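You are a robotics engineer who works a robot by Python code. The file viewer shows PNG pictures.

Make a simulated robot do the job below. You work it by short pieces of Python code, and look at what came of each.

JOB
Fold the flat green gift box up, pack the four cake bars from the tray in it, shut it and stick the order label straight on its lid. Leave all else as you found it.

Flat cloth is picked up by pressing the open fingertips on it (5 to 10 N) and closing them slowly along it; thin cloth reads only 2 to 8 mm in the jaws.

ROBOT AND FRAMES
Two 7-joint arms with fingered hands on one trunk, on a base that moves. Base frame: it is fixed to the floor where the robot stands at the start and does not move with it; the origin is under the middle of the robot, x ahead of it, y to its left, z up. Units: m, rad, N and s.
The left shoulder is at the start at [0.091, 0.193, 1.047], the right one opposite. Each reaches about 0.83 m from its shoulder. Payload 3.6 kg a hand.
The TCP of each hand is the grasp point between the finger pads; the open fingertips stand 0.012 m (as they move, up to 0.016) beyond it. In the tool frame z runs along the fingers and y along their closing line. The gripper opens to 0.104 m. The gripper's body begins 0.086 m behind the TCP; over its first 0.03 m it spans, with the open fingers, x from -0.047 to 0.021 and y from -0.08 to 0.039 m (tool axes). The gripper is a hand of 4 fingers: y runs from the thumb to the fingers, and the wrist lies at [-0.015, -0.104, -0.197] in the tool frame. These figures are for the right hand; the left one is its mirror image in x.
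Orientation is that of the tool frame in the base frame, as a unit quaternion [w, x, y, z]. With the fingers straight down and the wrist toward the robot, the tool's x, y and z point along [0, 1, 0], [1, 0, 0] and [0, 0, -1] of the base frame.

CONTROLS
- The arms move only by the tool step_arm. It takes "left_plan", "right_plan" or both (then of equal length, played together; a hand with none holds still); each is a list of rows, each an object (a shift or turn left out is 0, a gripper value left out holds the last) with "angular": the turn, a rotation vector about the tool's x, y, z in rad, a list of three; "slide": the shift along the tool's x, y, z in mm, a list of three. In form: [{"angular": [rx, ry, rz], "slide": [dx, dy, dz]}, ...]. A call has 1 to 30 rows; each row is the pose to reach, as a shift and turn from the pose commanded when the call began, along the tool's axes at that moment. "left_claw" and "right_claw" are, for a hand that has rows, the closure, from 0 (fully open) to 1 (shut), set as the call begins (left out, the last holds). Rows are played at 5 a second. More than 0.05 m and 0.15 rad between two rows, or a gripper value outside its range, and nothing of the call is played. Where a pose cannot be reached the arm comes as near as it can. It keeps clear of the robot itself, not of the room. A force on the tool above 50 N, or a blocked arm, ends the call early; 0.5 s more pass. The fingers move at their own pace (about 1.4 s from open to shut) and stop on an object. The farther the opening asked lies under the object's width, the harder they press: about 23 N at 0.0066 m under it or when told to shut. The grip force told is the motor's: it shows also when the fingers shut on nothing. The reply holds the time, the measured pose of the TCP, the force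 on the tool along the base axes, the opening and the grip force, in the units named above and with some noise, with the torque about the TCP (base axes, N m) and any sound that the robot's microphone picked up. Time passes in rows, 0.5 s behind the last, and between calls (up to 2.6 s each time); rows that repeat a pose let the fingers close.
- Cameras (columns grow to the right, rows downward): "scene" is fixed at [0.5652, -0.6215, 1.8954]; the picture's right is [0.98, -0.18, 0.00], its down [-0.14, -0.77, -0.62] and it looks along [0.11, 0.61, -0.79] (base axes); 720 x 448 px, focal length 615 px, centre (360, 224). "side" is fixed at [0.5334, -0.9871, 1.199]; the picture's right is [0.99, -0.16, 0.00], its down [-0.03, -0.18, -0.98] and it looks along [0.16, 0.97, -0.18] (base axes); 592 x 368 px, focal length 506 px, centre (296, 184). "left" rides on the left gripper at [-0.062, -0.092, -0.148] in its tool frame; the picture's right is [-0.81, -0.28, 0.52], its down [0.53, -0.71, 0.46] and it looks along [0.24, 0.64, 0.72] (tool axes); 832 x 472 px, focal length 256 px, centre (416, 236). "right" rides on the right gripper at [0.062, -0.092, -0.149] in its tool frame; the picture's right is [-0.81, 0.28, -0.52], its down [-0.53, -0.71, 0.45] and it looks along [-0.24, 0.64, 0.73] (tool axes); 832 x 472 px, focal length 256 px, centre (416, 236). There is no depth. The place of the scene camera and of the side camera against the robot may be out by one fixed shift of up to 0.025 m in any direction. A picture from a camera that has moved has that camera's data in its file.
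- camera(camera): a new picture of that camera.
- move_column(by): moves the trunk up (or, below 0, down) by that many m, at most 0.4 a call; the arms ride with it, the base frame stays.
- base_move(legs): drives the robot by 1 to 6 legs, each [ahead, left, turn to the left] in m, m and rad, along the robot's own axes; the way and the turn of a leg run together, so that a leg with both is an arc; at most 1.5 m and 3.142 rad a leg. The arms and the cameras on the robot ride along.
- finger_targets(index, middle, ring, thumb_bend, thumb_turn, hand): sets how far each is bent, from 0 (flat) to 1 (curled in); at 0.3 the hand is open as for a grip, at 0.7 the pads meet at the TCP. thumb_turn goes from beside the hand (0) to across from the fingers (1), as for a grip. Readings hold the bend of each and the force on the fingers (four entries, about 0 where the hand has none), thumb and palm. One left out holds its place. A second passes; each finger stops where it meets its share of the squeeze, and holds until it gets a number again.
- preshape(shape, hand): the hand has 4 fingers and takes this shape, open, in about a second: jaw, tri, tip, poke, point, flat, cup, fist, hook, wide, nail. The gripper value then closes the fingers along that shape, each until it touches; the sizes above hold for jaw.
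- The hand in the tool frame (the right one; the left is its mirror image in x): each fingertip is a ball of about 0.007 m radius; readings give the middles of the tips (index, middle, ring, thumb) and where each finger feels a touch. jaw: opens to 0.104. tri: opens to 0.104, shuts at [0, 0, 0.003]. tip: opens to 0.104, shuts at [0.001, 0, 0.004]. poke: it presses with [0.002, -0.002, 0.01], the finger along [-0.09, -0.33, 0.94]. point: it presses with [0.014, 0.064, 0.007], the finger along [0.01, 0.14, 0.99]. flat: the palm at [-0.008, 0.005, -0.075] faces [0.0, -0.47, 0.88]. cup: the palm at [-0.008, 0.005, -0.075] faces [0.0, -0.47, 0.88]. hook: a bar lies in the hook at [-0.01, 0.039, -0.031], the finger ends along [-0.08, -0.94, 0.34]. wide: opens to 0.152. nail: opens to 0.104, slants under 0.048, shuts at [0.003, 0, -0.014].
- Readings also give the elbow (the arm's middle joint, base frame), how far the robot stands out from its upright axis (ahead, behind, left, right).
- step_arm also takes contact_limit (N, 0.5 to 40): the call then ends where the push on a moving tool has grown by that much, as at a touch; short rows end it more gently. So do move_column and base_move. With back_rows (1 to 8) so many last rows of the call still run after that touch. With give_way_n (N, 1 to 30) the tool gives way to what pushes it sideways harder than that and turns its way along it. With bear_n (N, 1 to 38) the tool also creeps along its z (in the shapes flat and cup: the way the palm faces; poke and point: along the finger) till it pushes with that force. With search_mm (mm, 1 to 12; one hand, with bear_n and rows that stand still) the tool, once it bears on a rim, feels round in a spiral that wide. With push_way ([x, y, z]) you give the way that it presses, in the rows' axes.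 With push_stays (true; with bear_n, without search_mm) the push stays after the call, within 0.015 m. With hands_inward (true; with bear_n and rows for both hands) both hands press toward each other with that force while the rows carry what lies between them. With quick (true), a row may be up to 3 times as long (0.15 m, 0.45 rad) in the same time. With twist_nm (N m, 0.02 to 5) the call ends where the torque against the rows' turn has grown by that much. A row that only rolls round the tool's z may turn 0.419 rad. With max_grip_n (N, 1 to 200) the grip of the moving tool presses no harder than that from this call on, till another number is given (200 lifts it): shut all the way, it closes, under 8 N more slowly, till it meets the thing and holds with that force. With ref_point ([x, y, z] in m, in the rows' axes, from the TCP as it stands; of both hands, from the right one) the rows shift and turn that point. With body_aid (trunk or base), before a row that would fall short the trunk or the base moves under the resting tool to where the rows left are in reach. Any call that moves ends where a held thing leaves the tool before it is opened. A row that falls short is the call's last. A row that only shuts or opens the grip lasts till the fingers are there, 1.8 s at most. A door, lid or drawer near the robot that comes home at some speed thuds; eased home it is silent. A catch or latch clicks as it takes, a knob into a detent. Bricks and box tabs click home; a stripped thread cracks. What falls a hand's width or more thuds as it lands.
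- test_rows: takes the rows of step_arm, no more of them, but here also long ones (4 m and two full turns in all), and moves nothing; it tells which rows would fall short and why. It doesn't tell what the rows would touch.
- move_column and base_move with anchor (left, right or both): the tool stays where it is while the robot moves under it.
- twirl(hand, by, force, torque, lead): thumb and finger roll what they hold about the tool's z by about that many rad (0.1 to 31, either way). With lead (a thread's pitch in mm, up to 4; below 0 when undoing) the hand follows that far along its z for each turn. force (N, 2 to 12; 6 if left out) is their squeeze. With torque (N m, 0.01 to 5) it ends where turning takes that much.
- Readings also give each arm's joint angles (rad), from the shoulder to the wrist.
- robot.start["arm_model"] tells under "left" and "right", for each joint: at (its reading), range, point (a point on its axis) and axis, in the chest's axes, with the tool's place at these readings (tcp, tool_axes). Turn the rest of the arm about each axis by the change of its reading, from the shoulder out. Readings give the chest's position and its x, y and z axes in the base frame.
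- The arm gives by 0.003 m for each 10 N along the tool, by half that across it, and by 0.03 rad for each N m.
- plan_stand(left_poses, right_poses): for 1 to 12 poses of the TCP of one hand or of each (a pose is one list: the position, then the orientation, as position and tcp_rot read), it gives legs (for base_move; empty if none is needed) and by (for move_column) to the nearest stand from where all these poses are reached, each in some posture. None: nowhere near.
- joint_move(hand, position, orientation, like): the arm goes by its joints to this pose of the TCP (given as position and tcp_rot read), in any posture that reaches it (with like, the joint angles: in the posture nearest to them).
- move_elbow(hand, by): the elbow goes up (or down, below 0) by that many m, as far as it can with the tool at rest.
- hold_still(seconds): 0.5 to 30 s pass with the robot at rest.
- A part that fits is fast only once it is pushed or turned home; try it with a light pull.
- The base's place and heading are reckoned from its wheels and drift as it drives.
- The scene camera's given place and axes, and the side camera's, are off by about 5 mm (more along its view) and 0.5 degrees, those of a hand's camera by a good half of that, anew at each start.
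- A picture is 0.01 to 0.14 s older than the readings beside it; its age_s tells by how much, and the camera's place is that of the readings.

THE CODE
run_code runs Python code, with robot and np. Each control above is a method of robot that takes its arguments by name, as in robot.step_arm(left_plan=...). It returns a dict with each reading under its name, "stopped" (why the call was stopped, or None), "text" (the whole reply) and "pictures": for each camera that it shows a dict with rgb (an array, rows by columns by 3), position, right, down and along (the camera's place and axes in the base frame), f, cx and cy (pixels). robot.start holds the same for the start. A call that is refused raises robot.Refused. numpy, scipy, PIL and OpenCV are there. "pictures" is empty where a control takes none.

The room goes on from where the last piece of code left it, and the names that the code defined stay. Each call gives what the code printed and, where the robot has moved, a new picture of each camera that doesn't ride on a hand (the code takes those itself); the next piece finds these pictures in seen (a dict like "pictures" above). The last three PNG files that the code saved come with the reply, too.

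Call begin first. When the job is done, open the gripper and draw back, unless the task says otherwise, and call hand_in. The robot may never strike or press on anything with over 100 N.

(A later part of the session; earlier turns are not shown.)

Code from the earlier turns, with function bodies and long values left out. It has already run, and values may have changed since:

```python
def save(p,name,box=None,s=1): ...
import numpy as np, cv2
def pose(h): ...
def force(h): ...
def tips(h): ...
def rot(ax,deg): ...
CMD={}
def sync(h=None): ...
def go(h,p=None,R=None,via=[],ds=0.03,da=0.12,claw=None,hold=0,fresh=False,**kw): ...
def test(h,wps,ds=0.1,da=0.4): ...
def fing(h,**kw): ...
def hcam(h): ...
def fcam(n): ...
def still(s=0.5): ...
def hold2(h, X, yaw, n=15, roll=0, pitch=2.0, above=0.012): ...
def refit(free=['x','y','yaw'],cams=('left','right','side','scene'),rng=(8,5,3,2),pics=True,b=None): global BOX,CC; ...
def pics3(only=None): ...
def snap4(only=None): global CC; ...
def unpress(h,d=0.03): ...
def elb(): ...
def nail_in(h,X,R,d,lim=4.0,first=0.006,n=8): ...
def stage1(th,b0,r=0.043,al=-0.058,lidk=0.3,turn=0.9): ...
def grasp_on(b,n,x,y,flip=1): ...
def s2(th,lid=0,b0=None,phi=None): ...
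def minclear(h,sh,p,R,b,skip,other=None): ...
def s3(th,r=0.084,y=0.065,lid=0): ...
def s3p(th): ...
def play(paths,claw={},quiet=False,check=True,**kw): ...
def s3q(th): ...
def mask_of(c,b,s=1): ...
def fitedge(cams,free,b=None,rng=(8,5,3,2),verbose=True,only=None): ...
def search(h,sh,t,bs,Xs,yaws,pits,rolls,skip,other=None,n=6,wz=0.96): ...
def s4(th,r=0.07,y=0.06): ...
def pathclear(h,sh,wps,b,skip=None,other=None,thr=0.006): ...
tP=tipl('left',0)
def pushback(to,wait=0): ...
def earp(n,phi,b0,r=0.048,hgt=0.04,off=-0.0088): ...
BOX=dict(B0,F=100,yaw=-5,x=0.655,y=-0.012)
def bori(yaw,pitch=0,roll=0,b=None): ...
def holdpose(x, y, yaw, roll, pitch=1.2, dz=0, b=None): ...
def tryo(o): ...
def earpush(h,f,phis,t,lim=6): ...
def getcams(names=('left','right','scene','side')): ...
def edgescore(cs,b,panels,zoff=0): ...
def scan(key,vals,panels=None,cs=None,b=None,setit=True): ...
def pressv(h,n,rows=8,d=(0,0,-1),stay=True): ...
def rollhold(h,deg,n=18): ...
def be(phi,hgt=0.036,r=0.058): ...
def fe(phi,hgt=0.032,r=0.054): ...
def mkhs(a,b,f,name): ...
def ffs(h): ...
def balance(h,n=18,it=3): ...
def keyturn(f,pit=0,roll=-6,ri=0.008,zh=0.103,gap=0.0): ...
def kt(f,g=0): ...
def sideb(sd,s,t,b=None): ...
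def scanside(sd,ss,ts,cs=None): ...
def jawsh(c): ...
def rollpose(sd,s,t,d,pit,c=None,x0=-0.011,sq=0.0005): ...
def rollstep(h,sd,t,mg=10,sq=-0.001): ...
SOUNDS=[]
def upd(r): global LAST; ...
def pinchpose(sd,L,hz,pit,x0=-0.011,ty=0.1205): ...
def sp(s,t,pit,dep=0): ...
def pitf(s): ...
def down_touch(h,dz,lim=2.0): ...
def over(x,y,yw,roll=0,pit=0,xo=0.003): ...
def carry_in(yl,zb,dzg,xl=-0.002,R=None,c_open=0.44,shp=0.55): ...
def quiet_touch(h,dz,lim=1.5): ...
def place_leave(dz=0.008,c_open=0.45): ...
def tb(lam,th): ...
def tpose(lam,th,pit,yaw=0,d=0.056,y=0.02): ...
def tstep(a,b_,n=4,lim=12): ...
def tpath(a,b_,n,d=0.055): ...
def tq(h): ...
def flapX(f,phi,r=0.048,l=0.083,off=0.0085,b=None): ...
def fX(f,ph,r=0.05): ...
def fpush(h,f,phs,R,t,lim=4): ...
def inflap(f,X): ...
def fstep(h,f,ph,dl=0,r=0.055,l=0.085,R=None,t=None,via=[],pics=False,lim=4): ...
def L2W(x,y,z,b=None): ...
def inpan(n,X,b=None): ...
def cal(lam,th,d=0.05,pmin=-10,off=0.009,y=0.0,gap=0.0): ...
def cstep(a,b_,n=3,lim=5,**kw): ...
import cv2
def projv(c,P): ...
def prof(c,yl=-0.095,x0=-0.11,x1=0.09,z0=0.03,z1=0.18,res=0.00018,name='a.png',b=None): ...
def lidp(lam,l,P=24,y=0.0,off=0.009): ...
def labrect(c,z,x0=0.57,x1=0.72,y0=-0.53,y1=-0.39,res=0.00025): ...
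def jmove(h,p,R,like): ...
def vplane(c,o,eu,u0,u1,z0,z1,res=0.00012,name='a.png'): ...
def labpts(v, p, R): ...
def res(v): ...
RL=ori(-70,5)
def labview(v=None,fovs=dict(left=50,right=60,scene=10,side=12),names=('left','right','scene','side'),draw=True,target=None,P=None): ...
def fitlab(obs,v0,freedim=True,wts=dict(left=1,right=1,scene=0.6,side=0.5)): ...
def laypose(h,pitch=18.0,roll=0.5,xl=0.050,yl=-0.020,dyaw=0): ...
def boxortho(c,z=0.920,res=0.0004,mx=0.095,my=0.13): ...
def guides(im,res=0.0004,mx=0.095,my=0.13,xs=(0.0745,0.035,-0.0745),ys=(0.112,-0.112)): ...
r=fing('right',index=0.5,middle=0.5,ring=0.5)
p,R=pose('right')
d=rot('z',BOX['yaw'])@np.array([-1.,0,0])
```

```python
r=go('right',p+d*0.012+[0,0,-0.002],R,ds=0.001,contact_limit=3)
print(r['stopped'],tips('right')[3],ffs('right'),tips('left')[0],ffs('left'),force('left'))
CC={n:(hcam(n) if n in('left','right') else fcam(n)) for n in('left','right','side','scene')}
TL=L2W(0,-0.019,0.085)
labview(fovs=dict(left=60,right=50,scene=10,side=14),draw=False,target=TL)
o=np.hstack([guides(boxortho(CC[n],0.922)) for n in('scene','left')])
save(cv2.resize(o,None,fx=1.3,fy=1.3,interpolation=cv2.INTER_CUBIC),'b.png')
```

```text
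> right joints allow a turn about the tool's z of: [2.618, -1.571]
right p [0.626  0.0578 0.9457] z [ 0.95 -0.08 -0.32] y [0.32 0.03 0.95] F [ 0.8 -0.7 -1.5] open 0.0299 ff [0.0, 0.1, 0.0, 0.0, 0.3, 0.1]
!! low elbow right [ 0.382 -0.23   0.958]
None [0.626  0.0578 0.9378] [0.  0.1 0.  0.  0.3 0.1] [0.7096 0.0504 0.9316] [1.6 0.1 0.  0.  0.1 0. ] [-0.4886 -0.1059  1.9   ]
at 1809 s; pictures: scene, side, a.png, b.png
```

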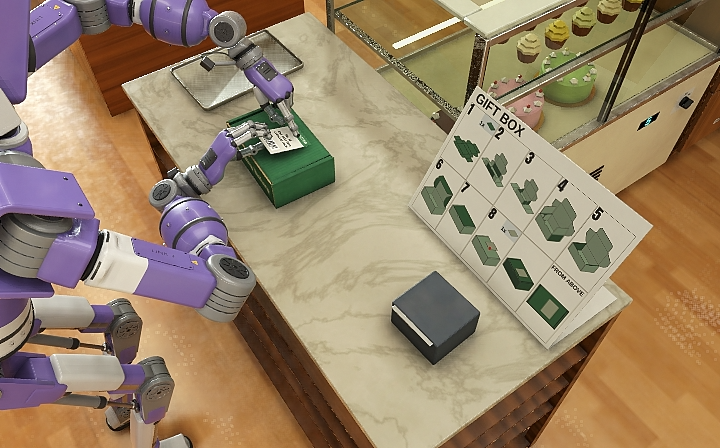

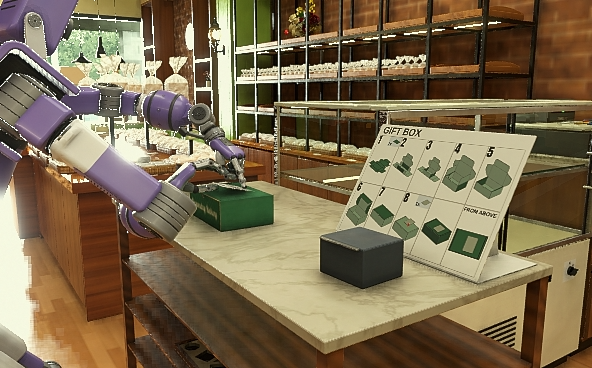

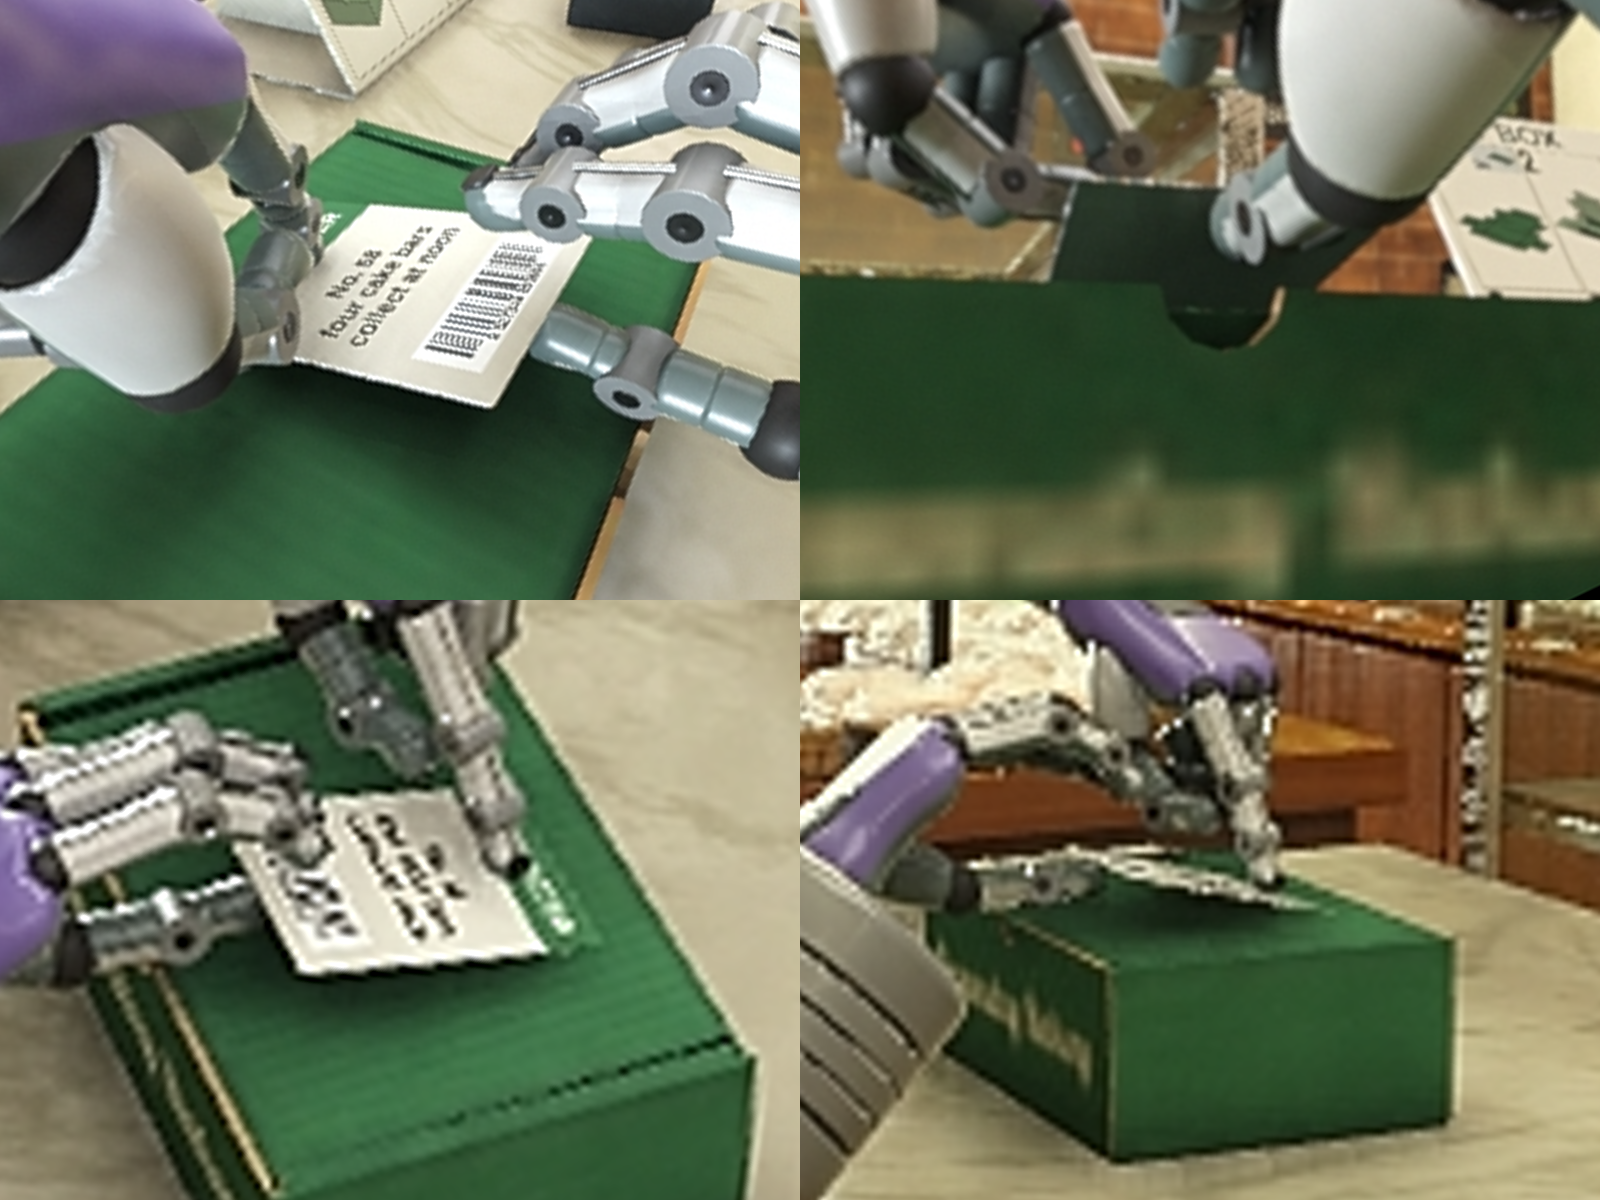

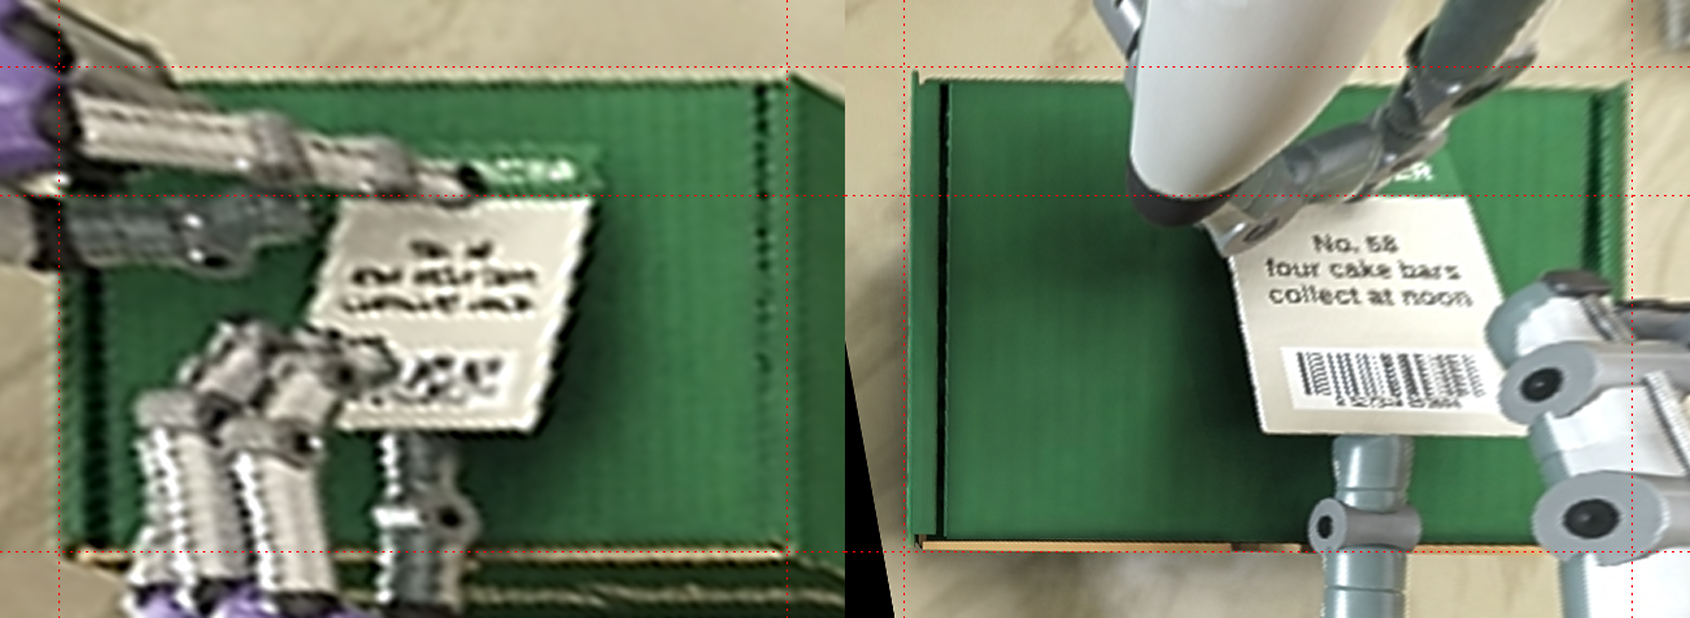

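```python
r=go('right',p+d*0.029+[0,0,-0.002],R,ds=0.001,contact_limit=3)
still(0.8)
print(r['stopped'],tips('right')[3],ffs('right'),force('right'),tips('left')[0],ffs('left'),force('left'),SOUNDS[-2:])
def lidlook(z=0.9195,names=('scene','left')):
    global CC
    CC={n:(hcam(n) if n in('left','right') else fcam(n)) for n in('left','right','side','scene')}
    labview(fovs=dict(left=60,right=50,scene=10,side=14),draw=False,target=TL)
    o=np.hstack([guides(boxortho(CC[n],z)) for n in names])
    save(cv2.resize(o,None,fx=1.3,fy=1.3,interpolation=cv2.INTER_CUBIC),'b.png')
lidlook()
```

```text
> right joints allow a turn about the tool's z of: [2.618, -1.571]
right p [0.6088 0.0605 0.9449] z [ 0.95 -0.08 -0.31] y [0.32 0.03 0.95] F [0.2 0.4 0.2] open 0.0304 ff [0.0, 0.0, 0.0, 0.0, 0.0, 0.1]
None [0.6098 0.0602 0.9377] [0.  0.  0.  0.  0.  0.1] [-0.4244 -0.6855  0.    ] [0.7092 0.0491 0.9262] [1.2 0.  0.  0.  0.1 0. ] [0.2652 0.0984 0.8   ] [(1205.4, 'heard: click, click'), (1210.2, 'heard: click, click')]
at 1814 s; pictures: scene, side, a.png, b.png
```

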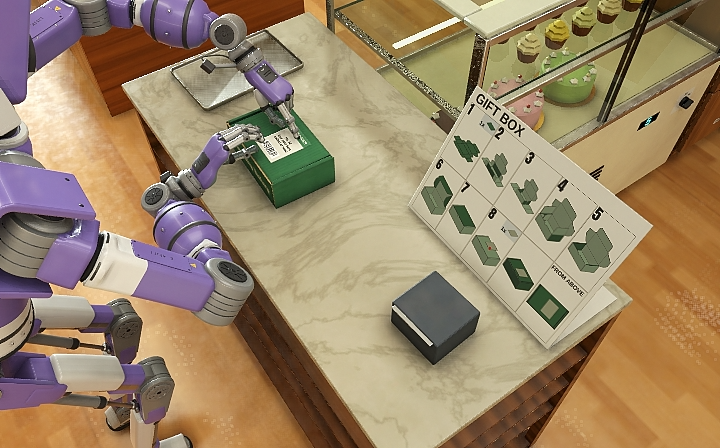

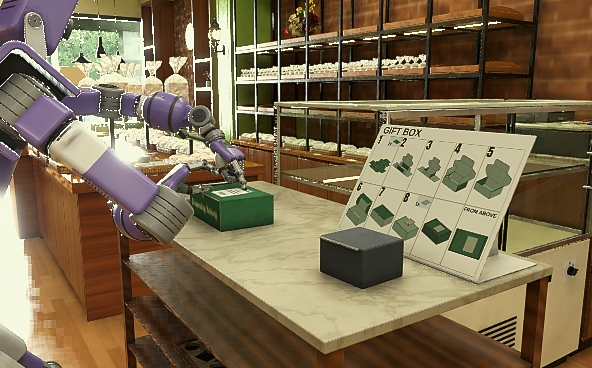

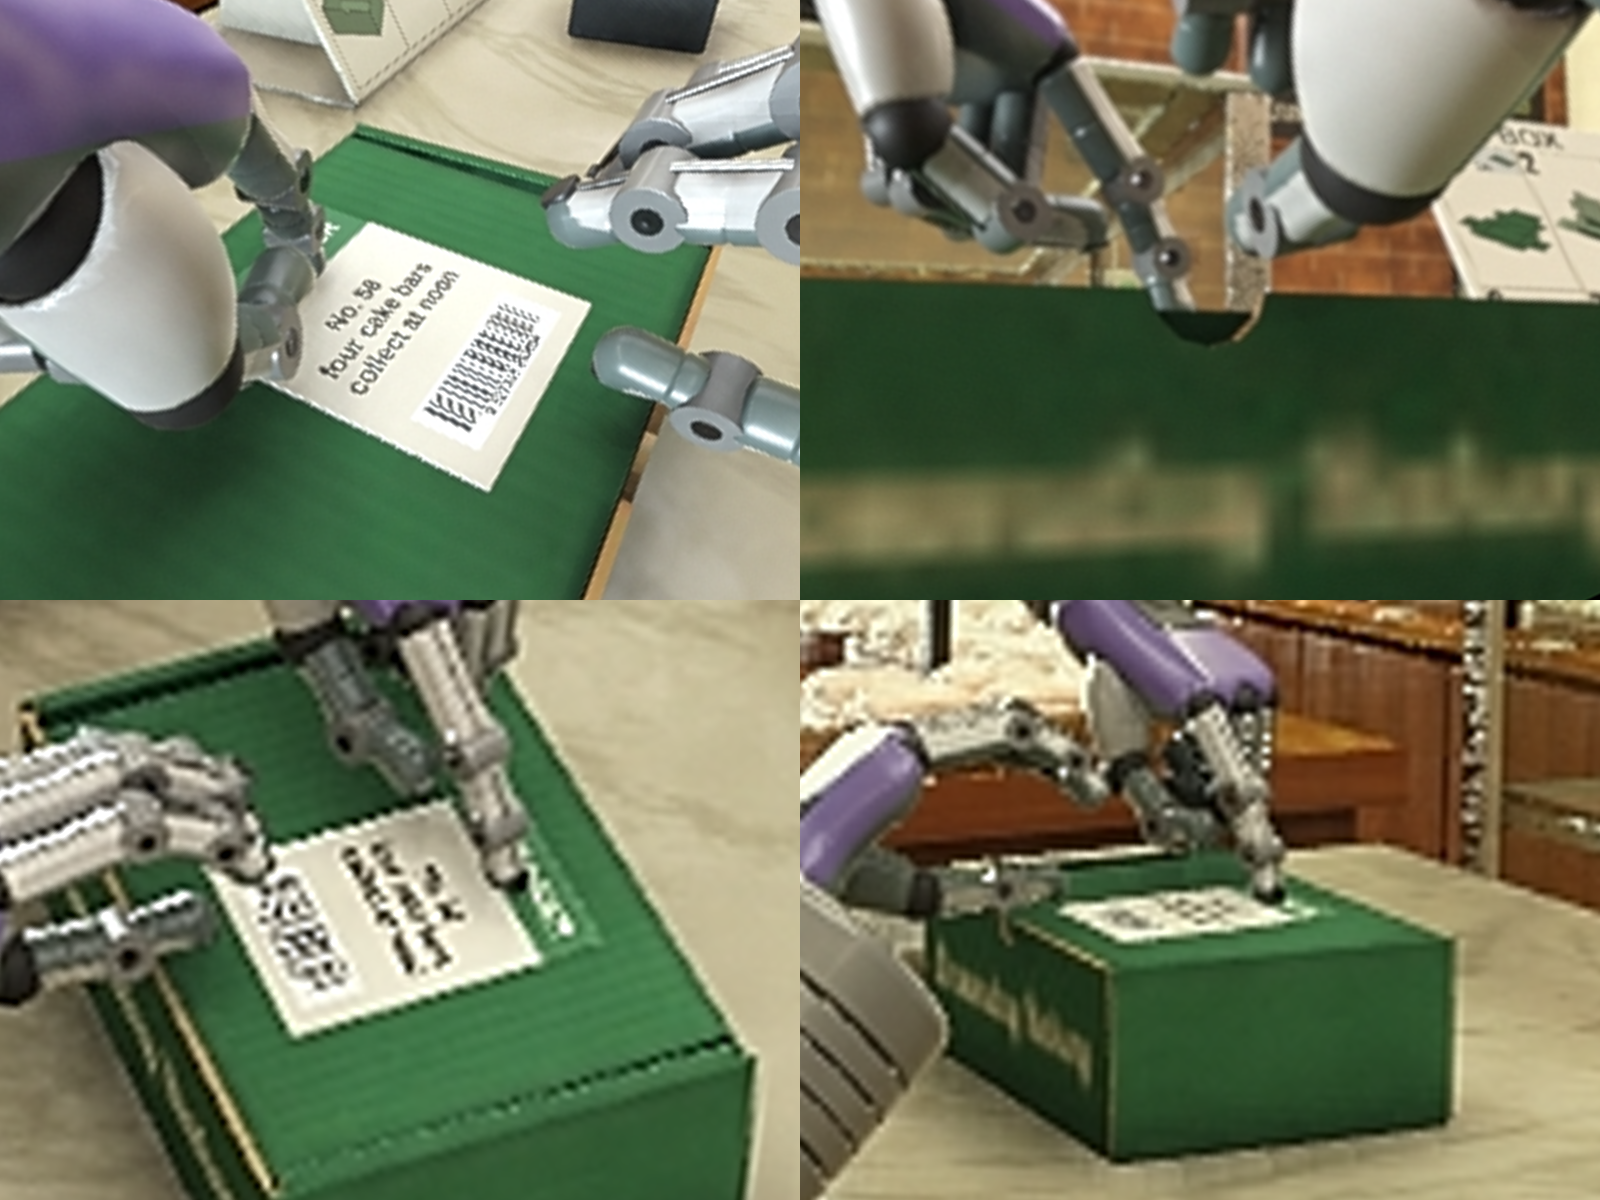

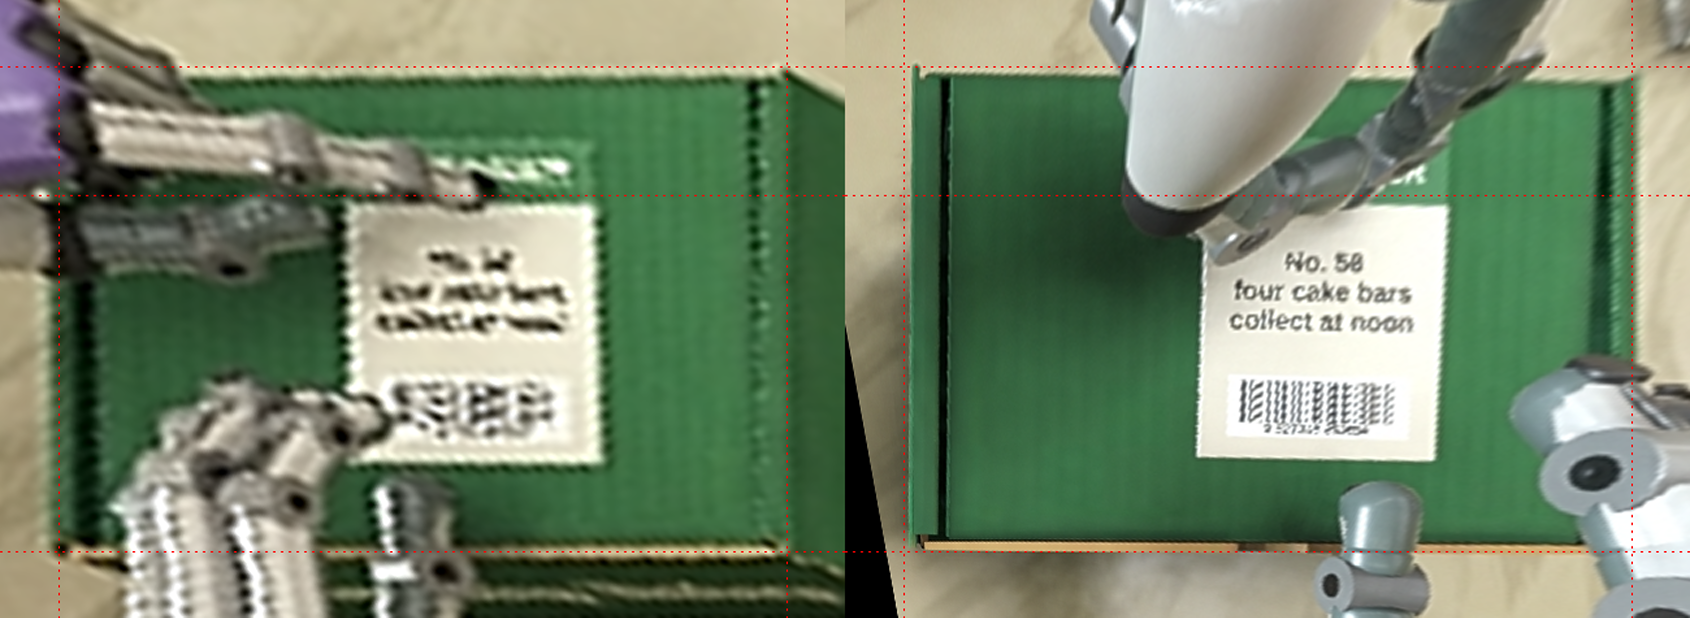

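```python
p,R=pose('right'); CMD['right']=(p,R)
w=[(p+[0,0,0.04],R),(p+[0.01,-0.02,0.09],bori(0,62)),(np.array([0.62,-0.12,1.06]),bori(15,35))]
print(test('right',w))
r=go('right',*w[-1],via=w[:-1],ds=0.015,da=0.08,contact_limit=5); elb()
r=pressv('left',6,rows=15)
print(r['stopped'],tips('left'),force('left'),ffs('left'),SOUNDS[-1:])
lidlook()
```

```text
right hand would fall short: row 3, 4 (row 3: joint 4, 5 at its end (1 is at the shoulder); short by 0.007 m and 0.017 rad; another posture of the arm reaches the last pose; with body_aid the robot looks for a place from which the rows are in reach)
right fingertips at the last pose, as now bent (base frame): [[0.619, 0.22, 1.078], [0.625, 0.203, 1.076], [0.632, 0.189, 1.079], [0.592, 0.192, 1.054]]
Traceback (most recent call last):
  File "code251", line 5, in <module>
    r=go('right',*w[-1],via=w[:-1],ds=0.015,da=0.08,contact_limit=5); elb()
  File "code62", line 8, in play
    if not t.startswith('every row'): raise RuntimeError(h+': '+t[:400])
                                      ^^^^^^^^^^^^^^^^^^^^^^^^^^^^^^^^^^
RuntimeError: right: right hand would fall short: row 13, 14, 15, 16, 17, 18 (row 13: joint 4, 5 at its end (1 is at the shoulder); short by 0.015 m and 0.052 rad; another posture of the arm reaches the last pose; with body_aid the robot looks for a place from which the rows are in reach)
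right fingertips at the last pose, as now bent (base frame): [[0.619, 0.22, 1.078], [0.625, 0.203, 1.076], [0.632, 0.189, 1.079], [
at 1814 s; pictures: scene, side
```

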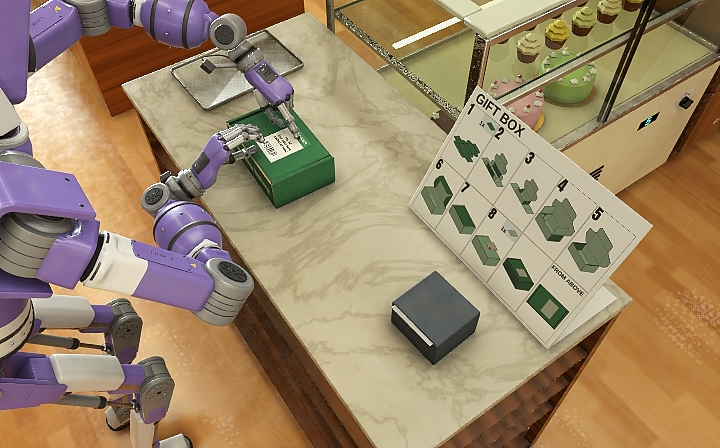

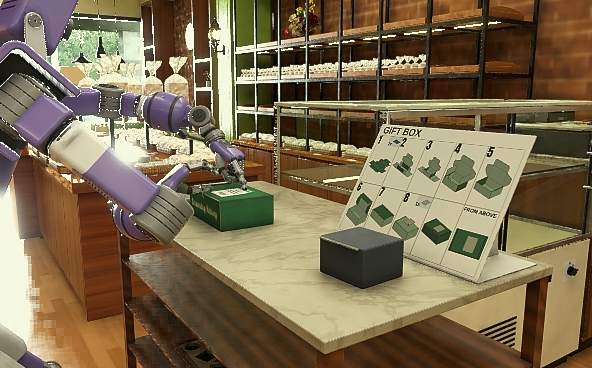

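```python
cands=[
 [(p+[0.005,0,0.04],R),(np.array([0.63,0.0,1.01]),bori(0,60)),(np.array([0.68,-0.12,1.03]),bori(0,35))],
 [(p+[0.005,0,0.04],R),(np.array([0.63,0.0,1.01]),bori(0,55)),(np.array([0.68,-0.12,1.02]),bori(10,20))],
 [(p+[0.005,0,0.04],R),(np.array([0.635,0.0,1.01]),bori(10,60)),(np.array([0.68,-0.10,1.03]),bori(25,40))],
]
for w in cands: print(test('right',w)[:160].split('\n')[0])
```

```text
right hand would fall short: row 4 (row 4: joint 5 at its end (1 is at the shoulder); short by 0.062 m and 0.192 rad; another posture of the arm reaches the las
right hand would fall short: row 3, 4 (row 3: joint 5 at its end (1 is at the shoulder); short by 0.028 m and 0.14 rad; another posture of the arm reaches the l
every row is in reach
at 1814 s; pictures: scene, side
```

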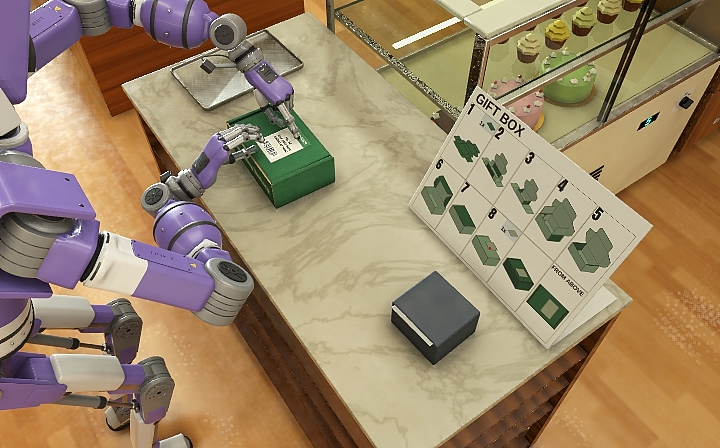

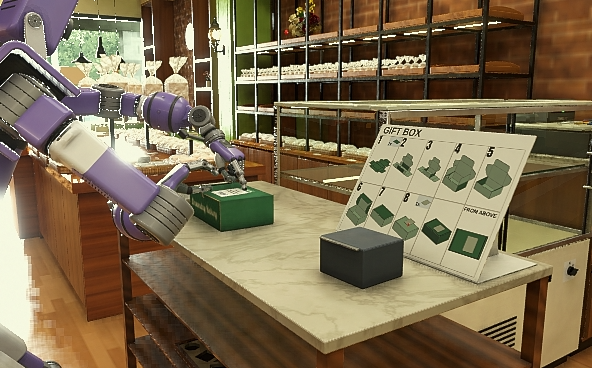

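```python
w=cands[2]
r=go('right',*w[-1],via=w[:-1],ds=0.015,da=0.08,contact_limit=5); elb()
r=pressv('left',6,rows=15)
print(r['stopped'],tips('left'),force('left'),ffs('left'),SOUNDS[-1:])
lidlook()
```

```text
> right joints allow a turn about the tool's z of: [0.0, -3.84]
right p [ 0.681  -0.1009  1.0302] z [ 0.6   0.24 -0.76] y [0.71 0.28 0.64] F [-0.5 -0.1  0.1] open 0.0306 ff [0.0, 0.0, 0.0, 0.1, 0.0, 0.0]
elbows [0.45  0.411 1.161] [ 0.316 -0.381  1.245]
None [[0.7082 0.048  0.924 ]
 [0.7066 0.1279 0.9742]
 [0.7194 0.1349 0.9778]
 [0.6935 0.0798 0.9478]] [-0.0492  0.1326  6.    ] [6.3 0.  0.  0.  0.  0. ] [(1210.2, 'heard: click, click')]
at 1827 s; pictures: scene, side, a.png, b.png
```

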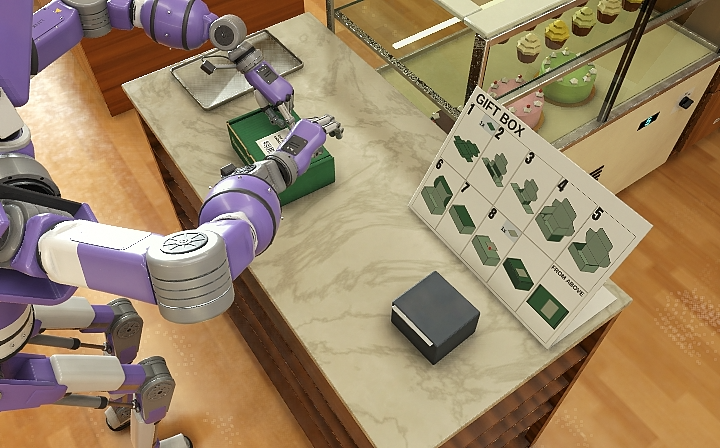

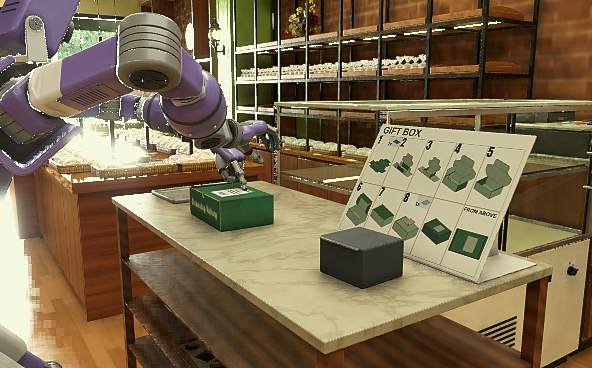

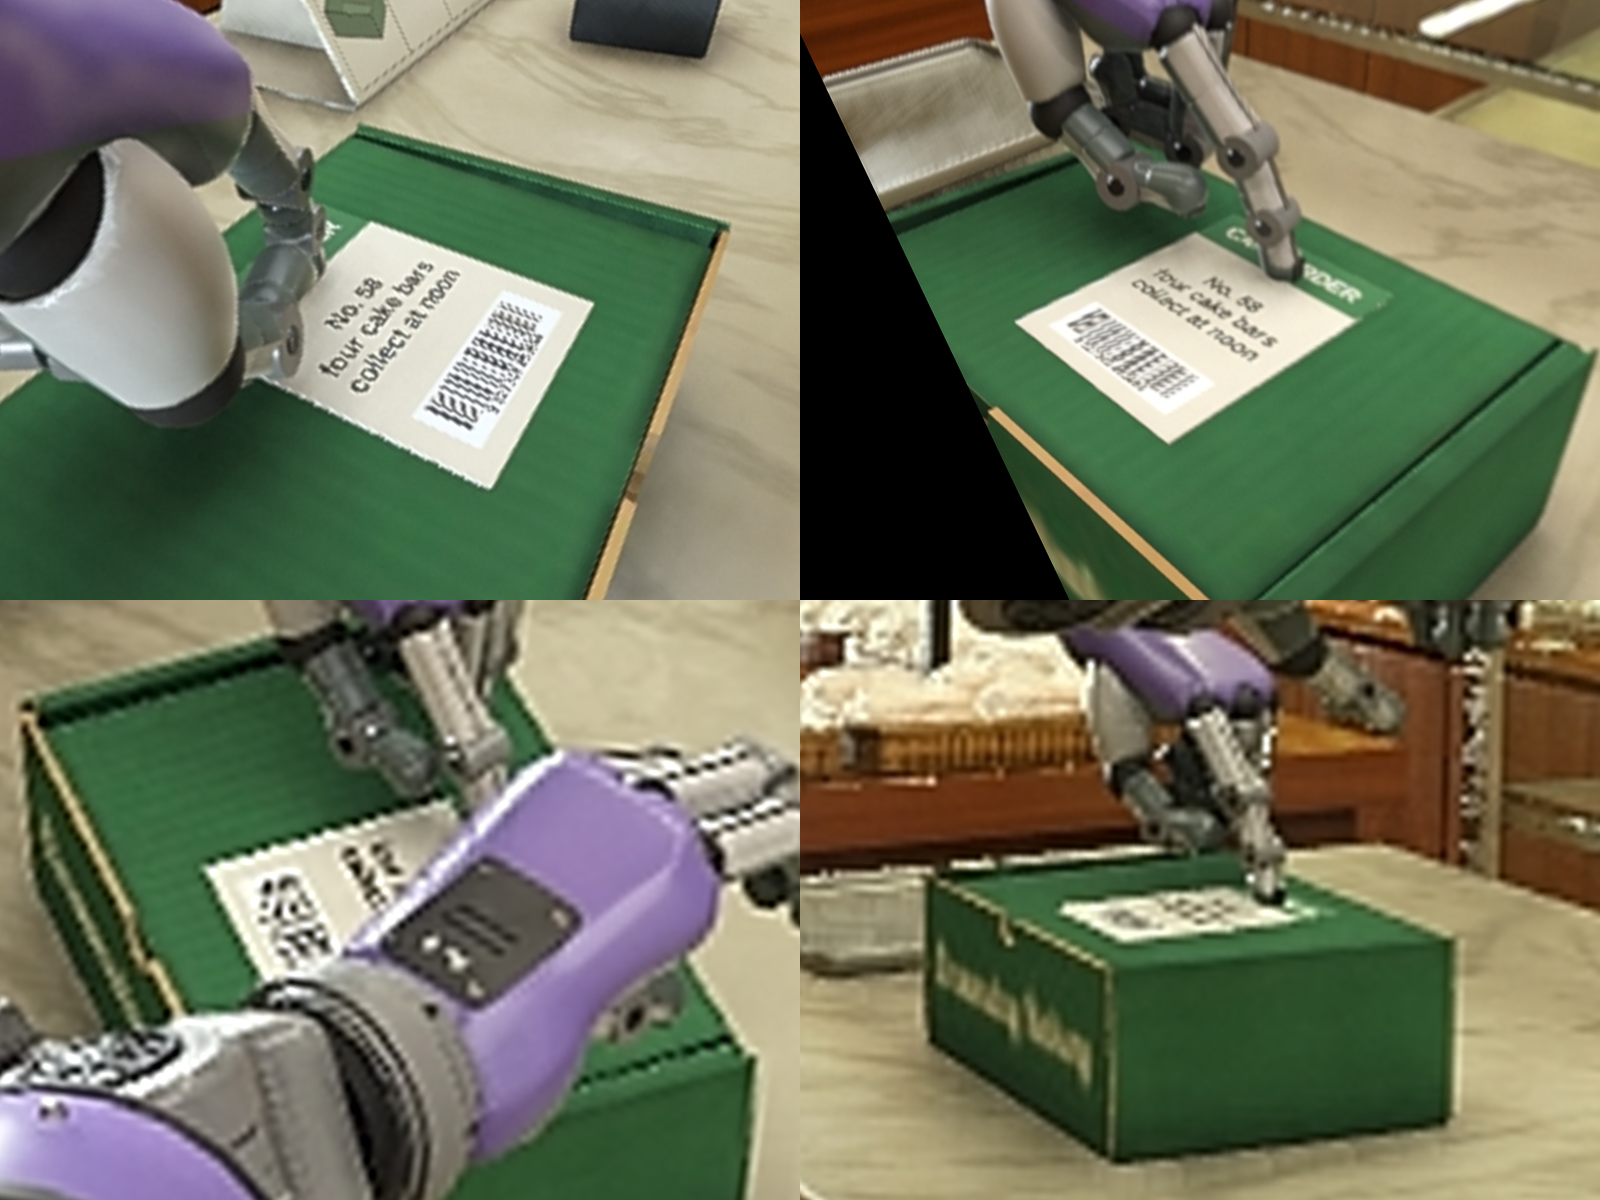

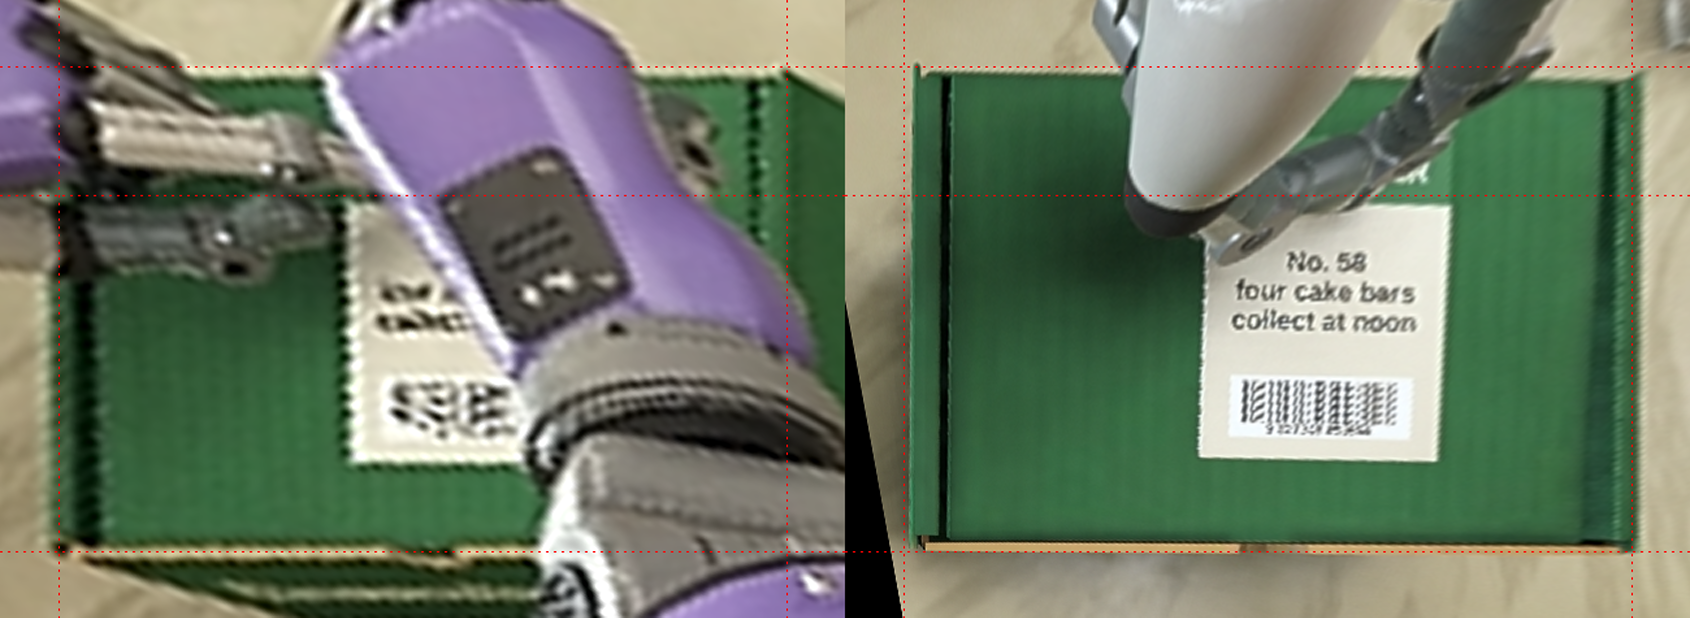

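```python
def presslab(xl,yl,n=7):
    sync(); p,R=CMD['left']
    X=L2W(xl,yl+0.004,0.078); X[2]=0.945
    P=X-RL@tP
    go('left',P,RL,via=[(np.array([p[0],p[1],max(p[2],P[2])]),R)],ds=0.01)
    r=go('left',P-[0,0,0.014],RL,ds=0.003,contact_limit=2)
    r=pressv('left',n,rows=16,stay=False)
    t=tips('left')[0]; a=np.radians(BOX['yaw']); dd=t[:2]-[BOX['x'],BOX['y']]
    print('PRESS',(xl,yl),r['stopped'],'tip local',np.round([np.cos(a)*dd[0]+np.sin(a)*dd[1],-np.sin(a)*dd[0]+np.cos(a)*dd[1],t[2]],4),'F',force('left').round(1),ffs('left'))
presslab(0.002,-0.018,8)
print(SOUNDS[-1:])
lidlook(names=('right','left'))
```

```text
> left joints allow a turn about the tool's z of: [1.571, -0.349]
left p [0.6664 0.1239 0.937 ] z [ 0.02 -0.07 -1.  ] y [ 0.34 -0.94  0.07] F [ 0.4 -0.2  0.9] open 0.0958 ff [0.0, 0.0, 0.0, 0.1, 0.0, 0.0]
  > left joints allow a turn about the tool's z of: [1.571, -0.175]
left p [0.6676 0.1231 0.9233] z [ 0.03 -0.07 -1.  ] y [ 0.34 -0.94  0.07] F [ 0.2 -0.5 -0.2] open 0.0958 ff [0.1, 0.0, 0.1, 0.1, 0.1, 0.1]
PRESS (0.002, -0.018) None tip local [ 0.0021 -0.012   0.9239] F [-0.9  1.8  8.4] [8.  0.1 0.  0.  0.1 0. ]
[(1210.2, 'heard: click, click')]
at 1833 s; pictures: scene, side, a.png, b.png
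```

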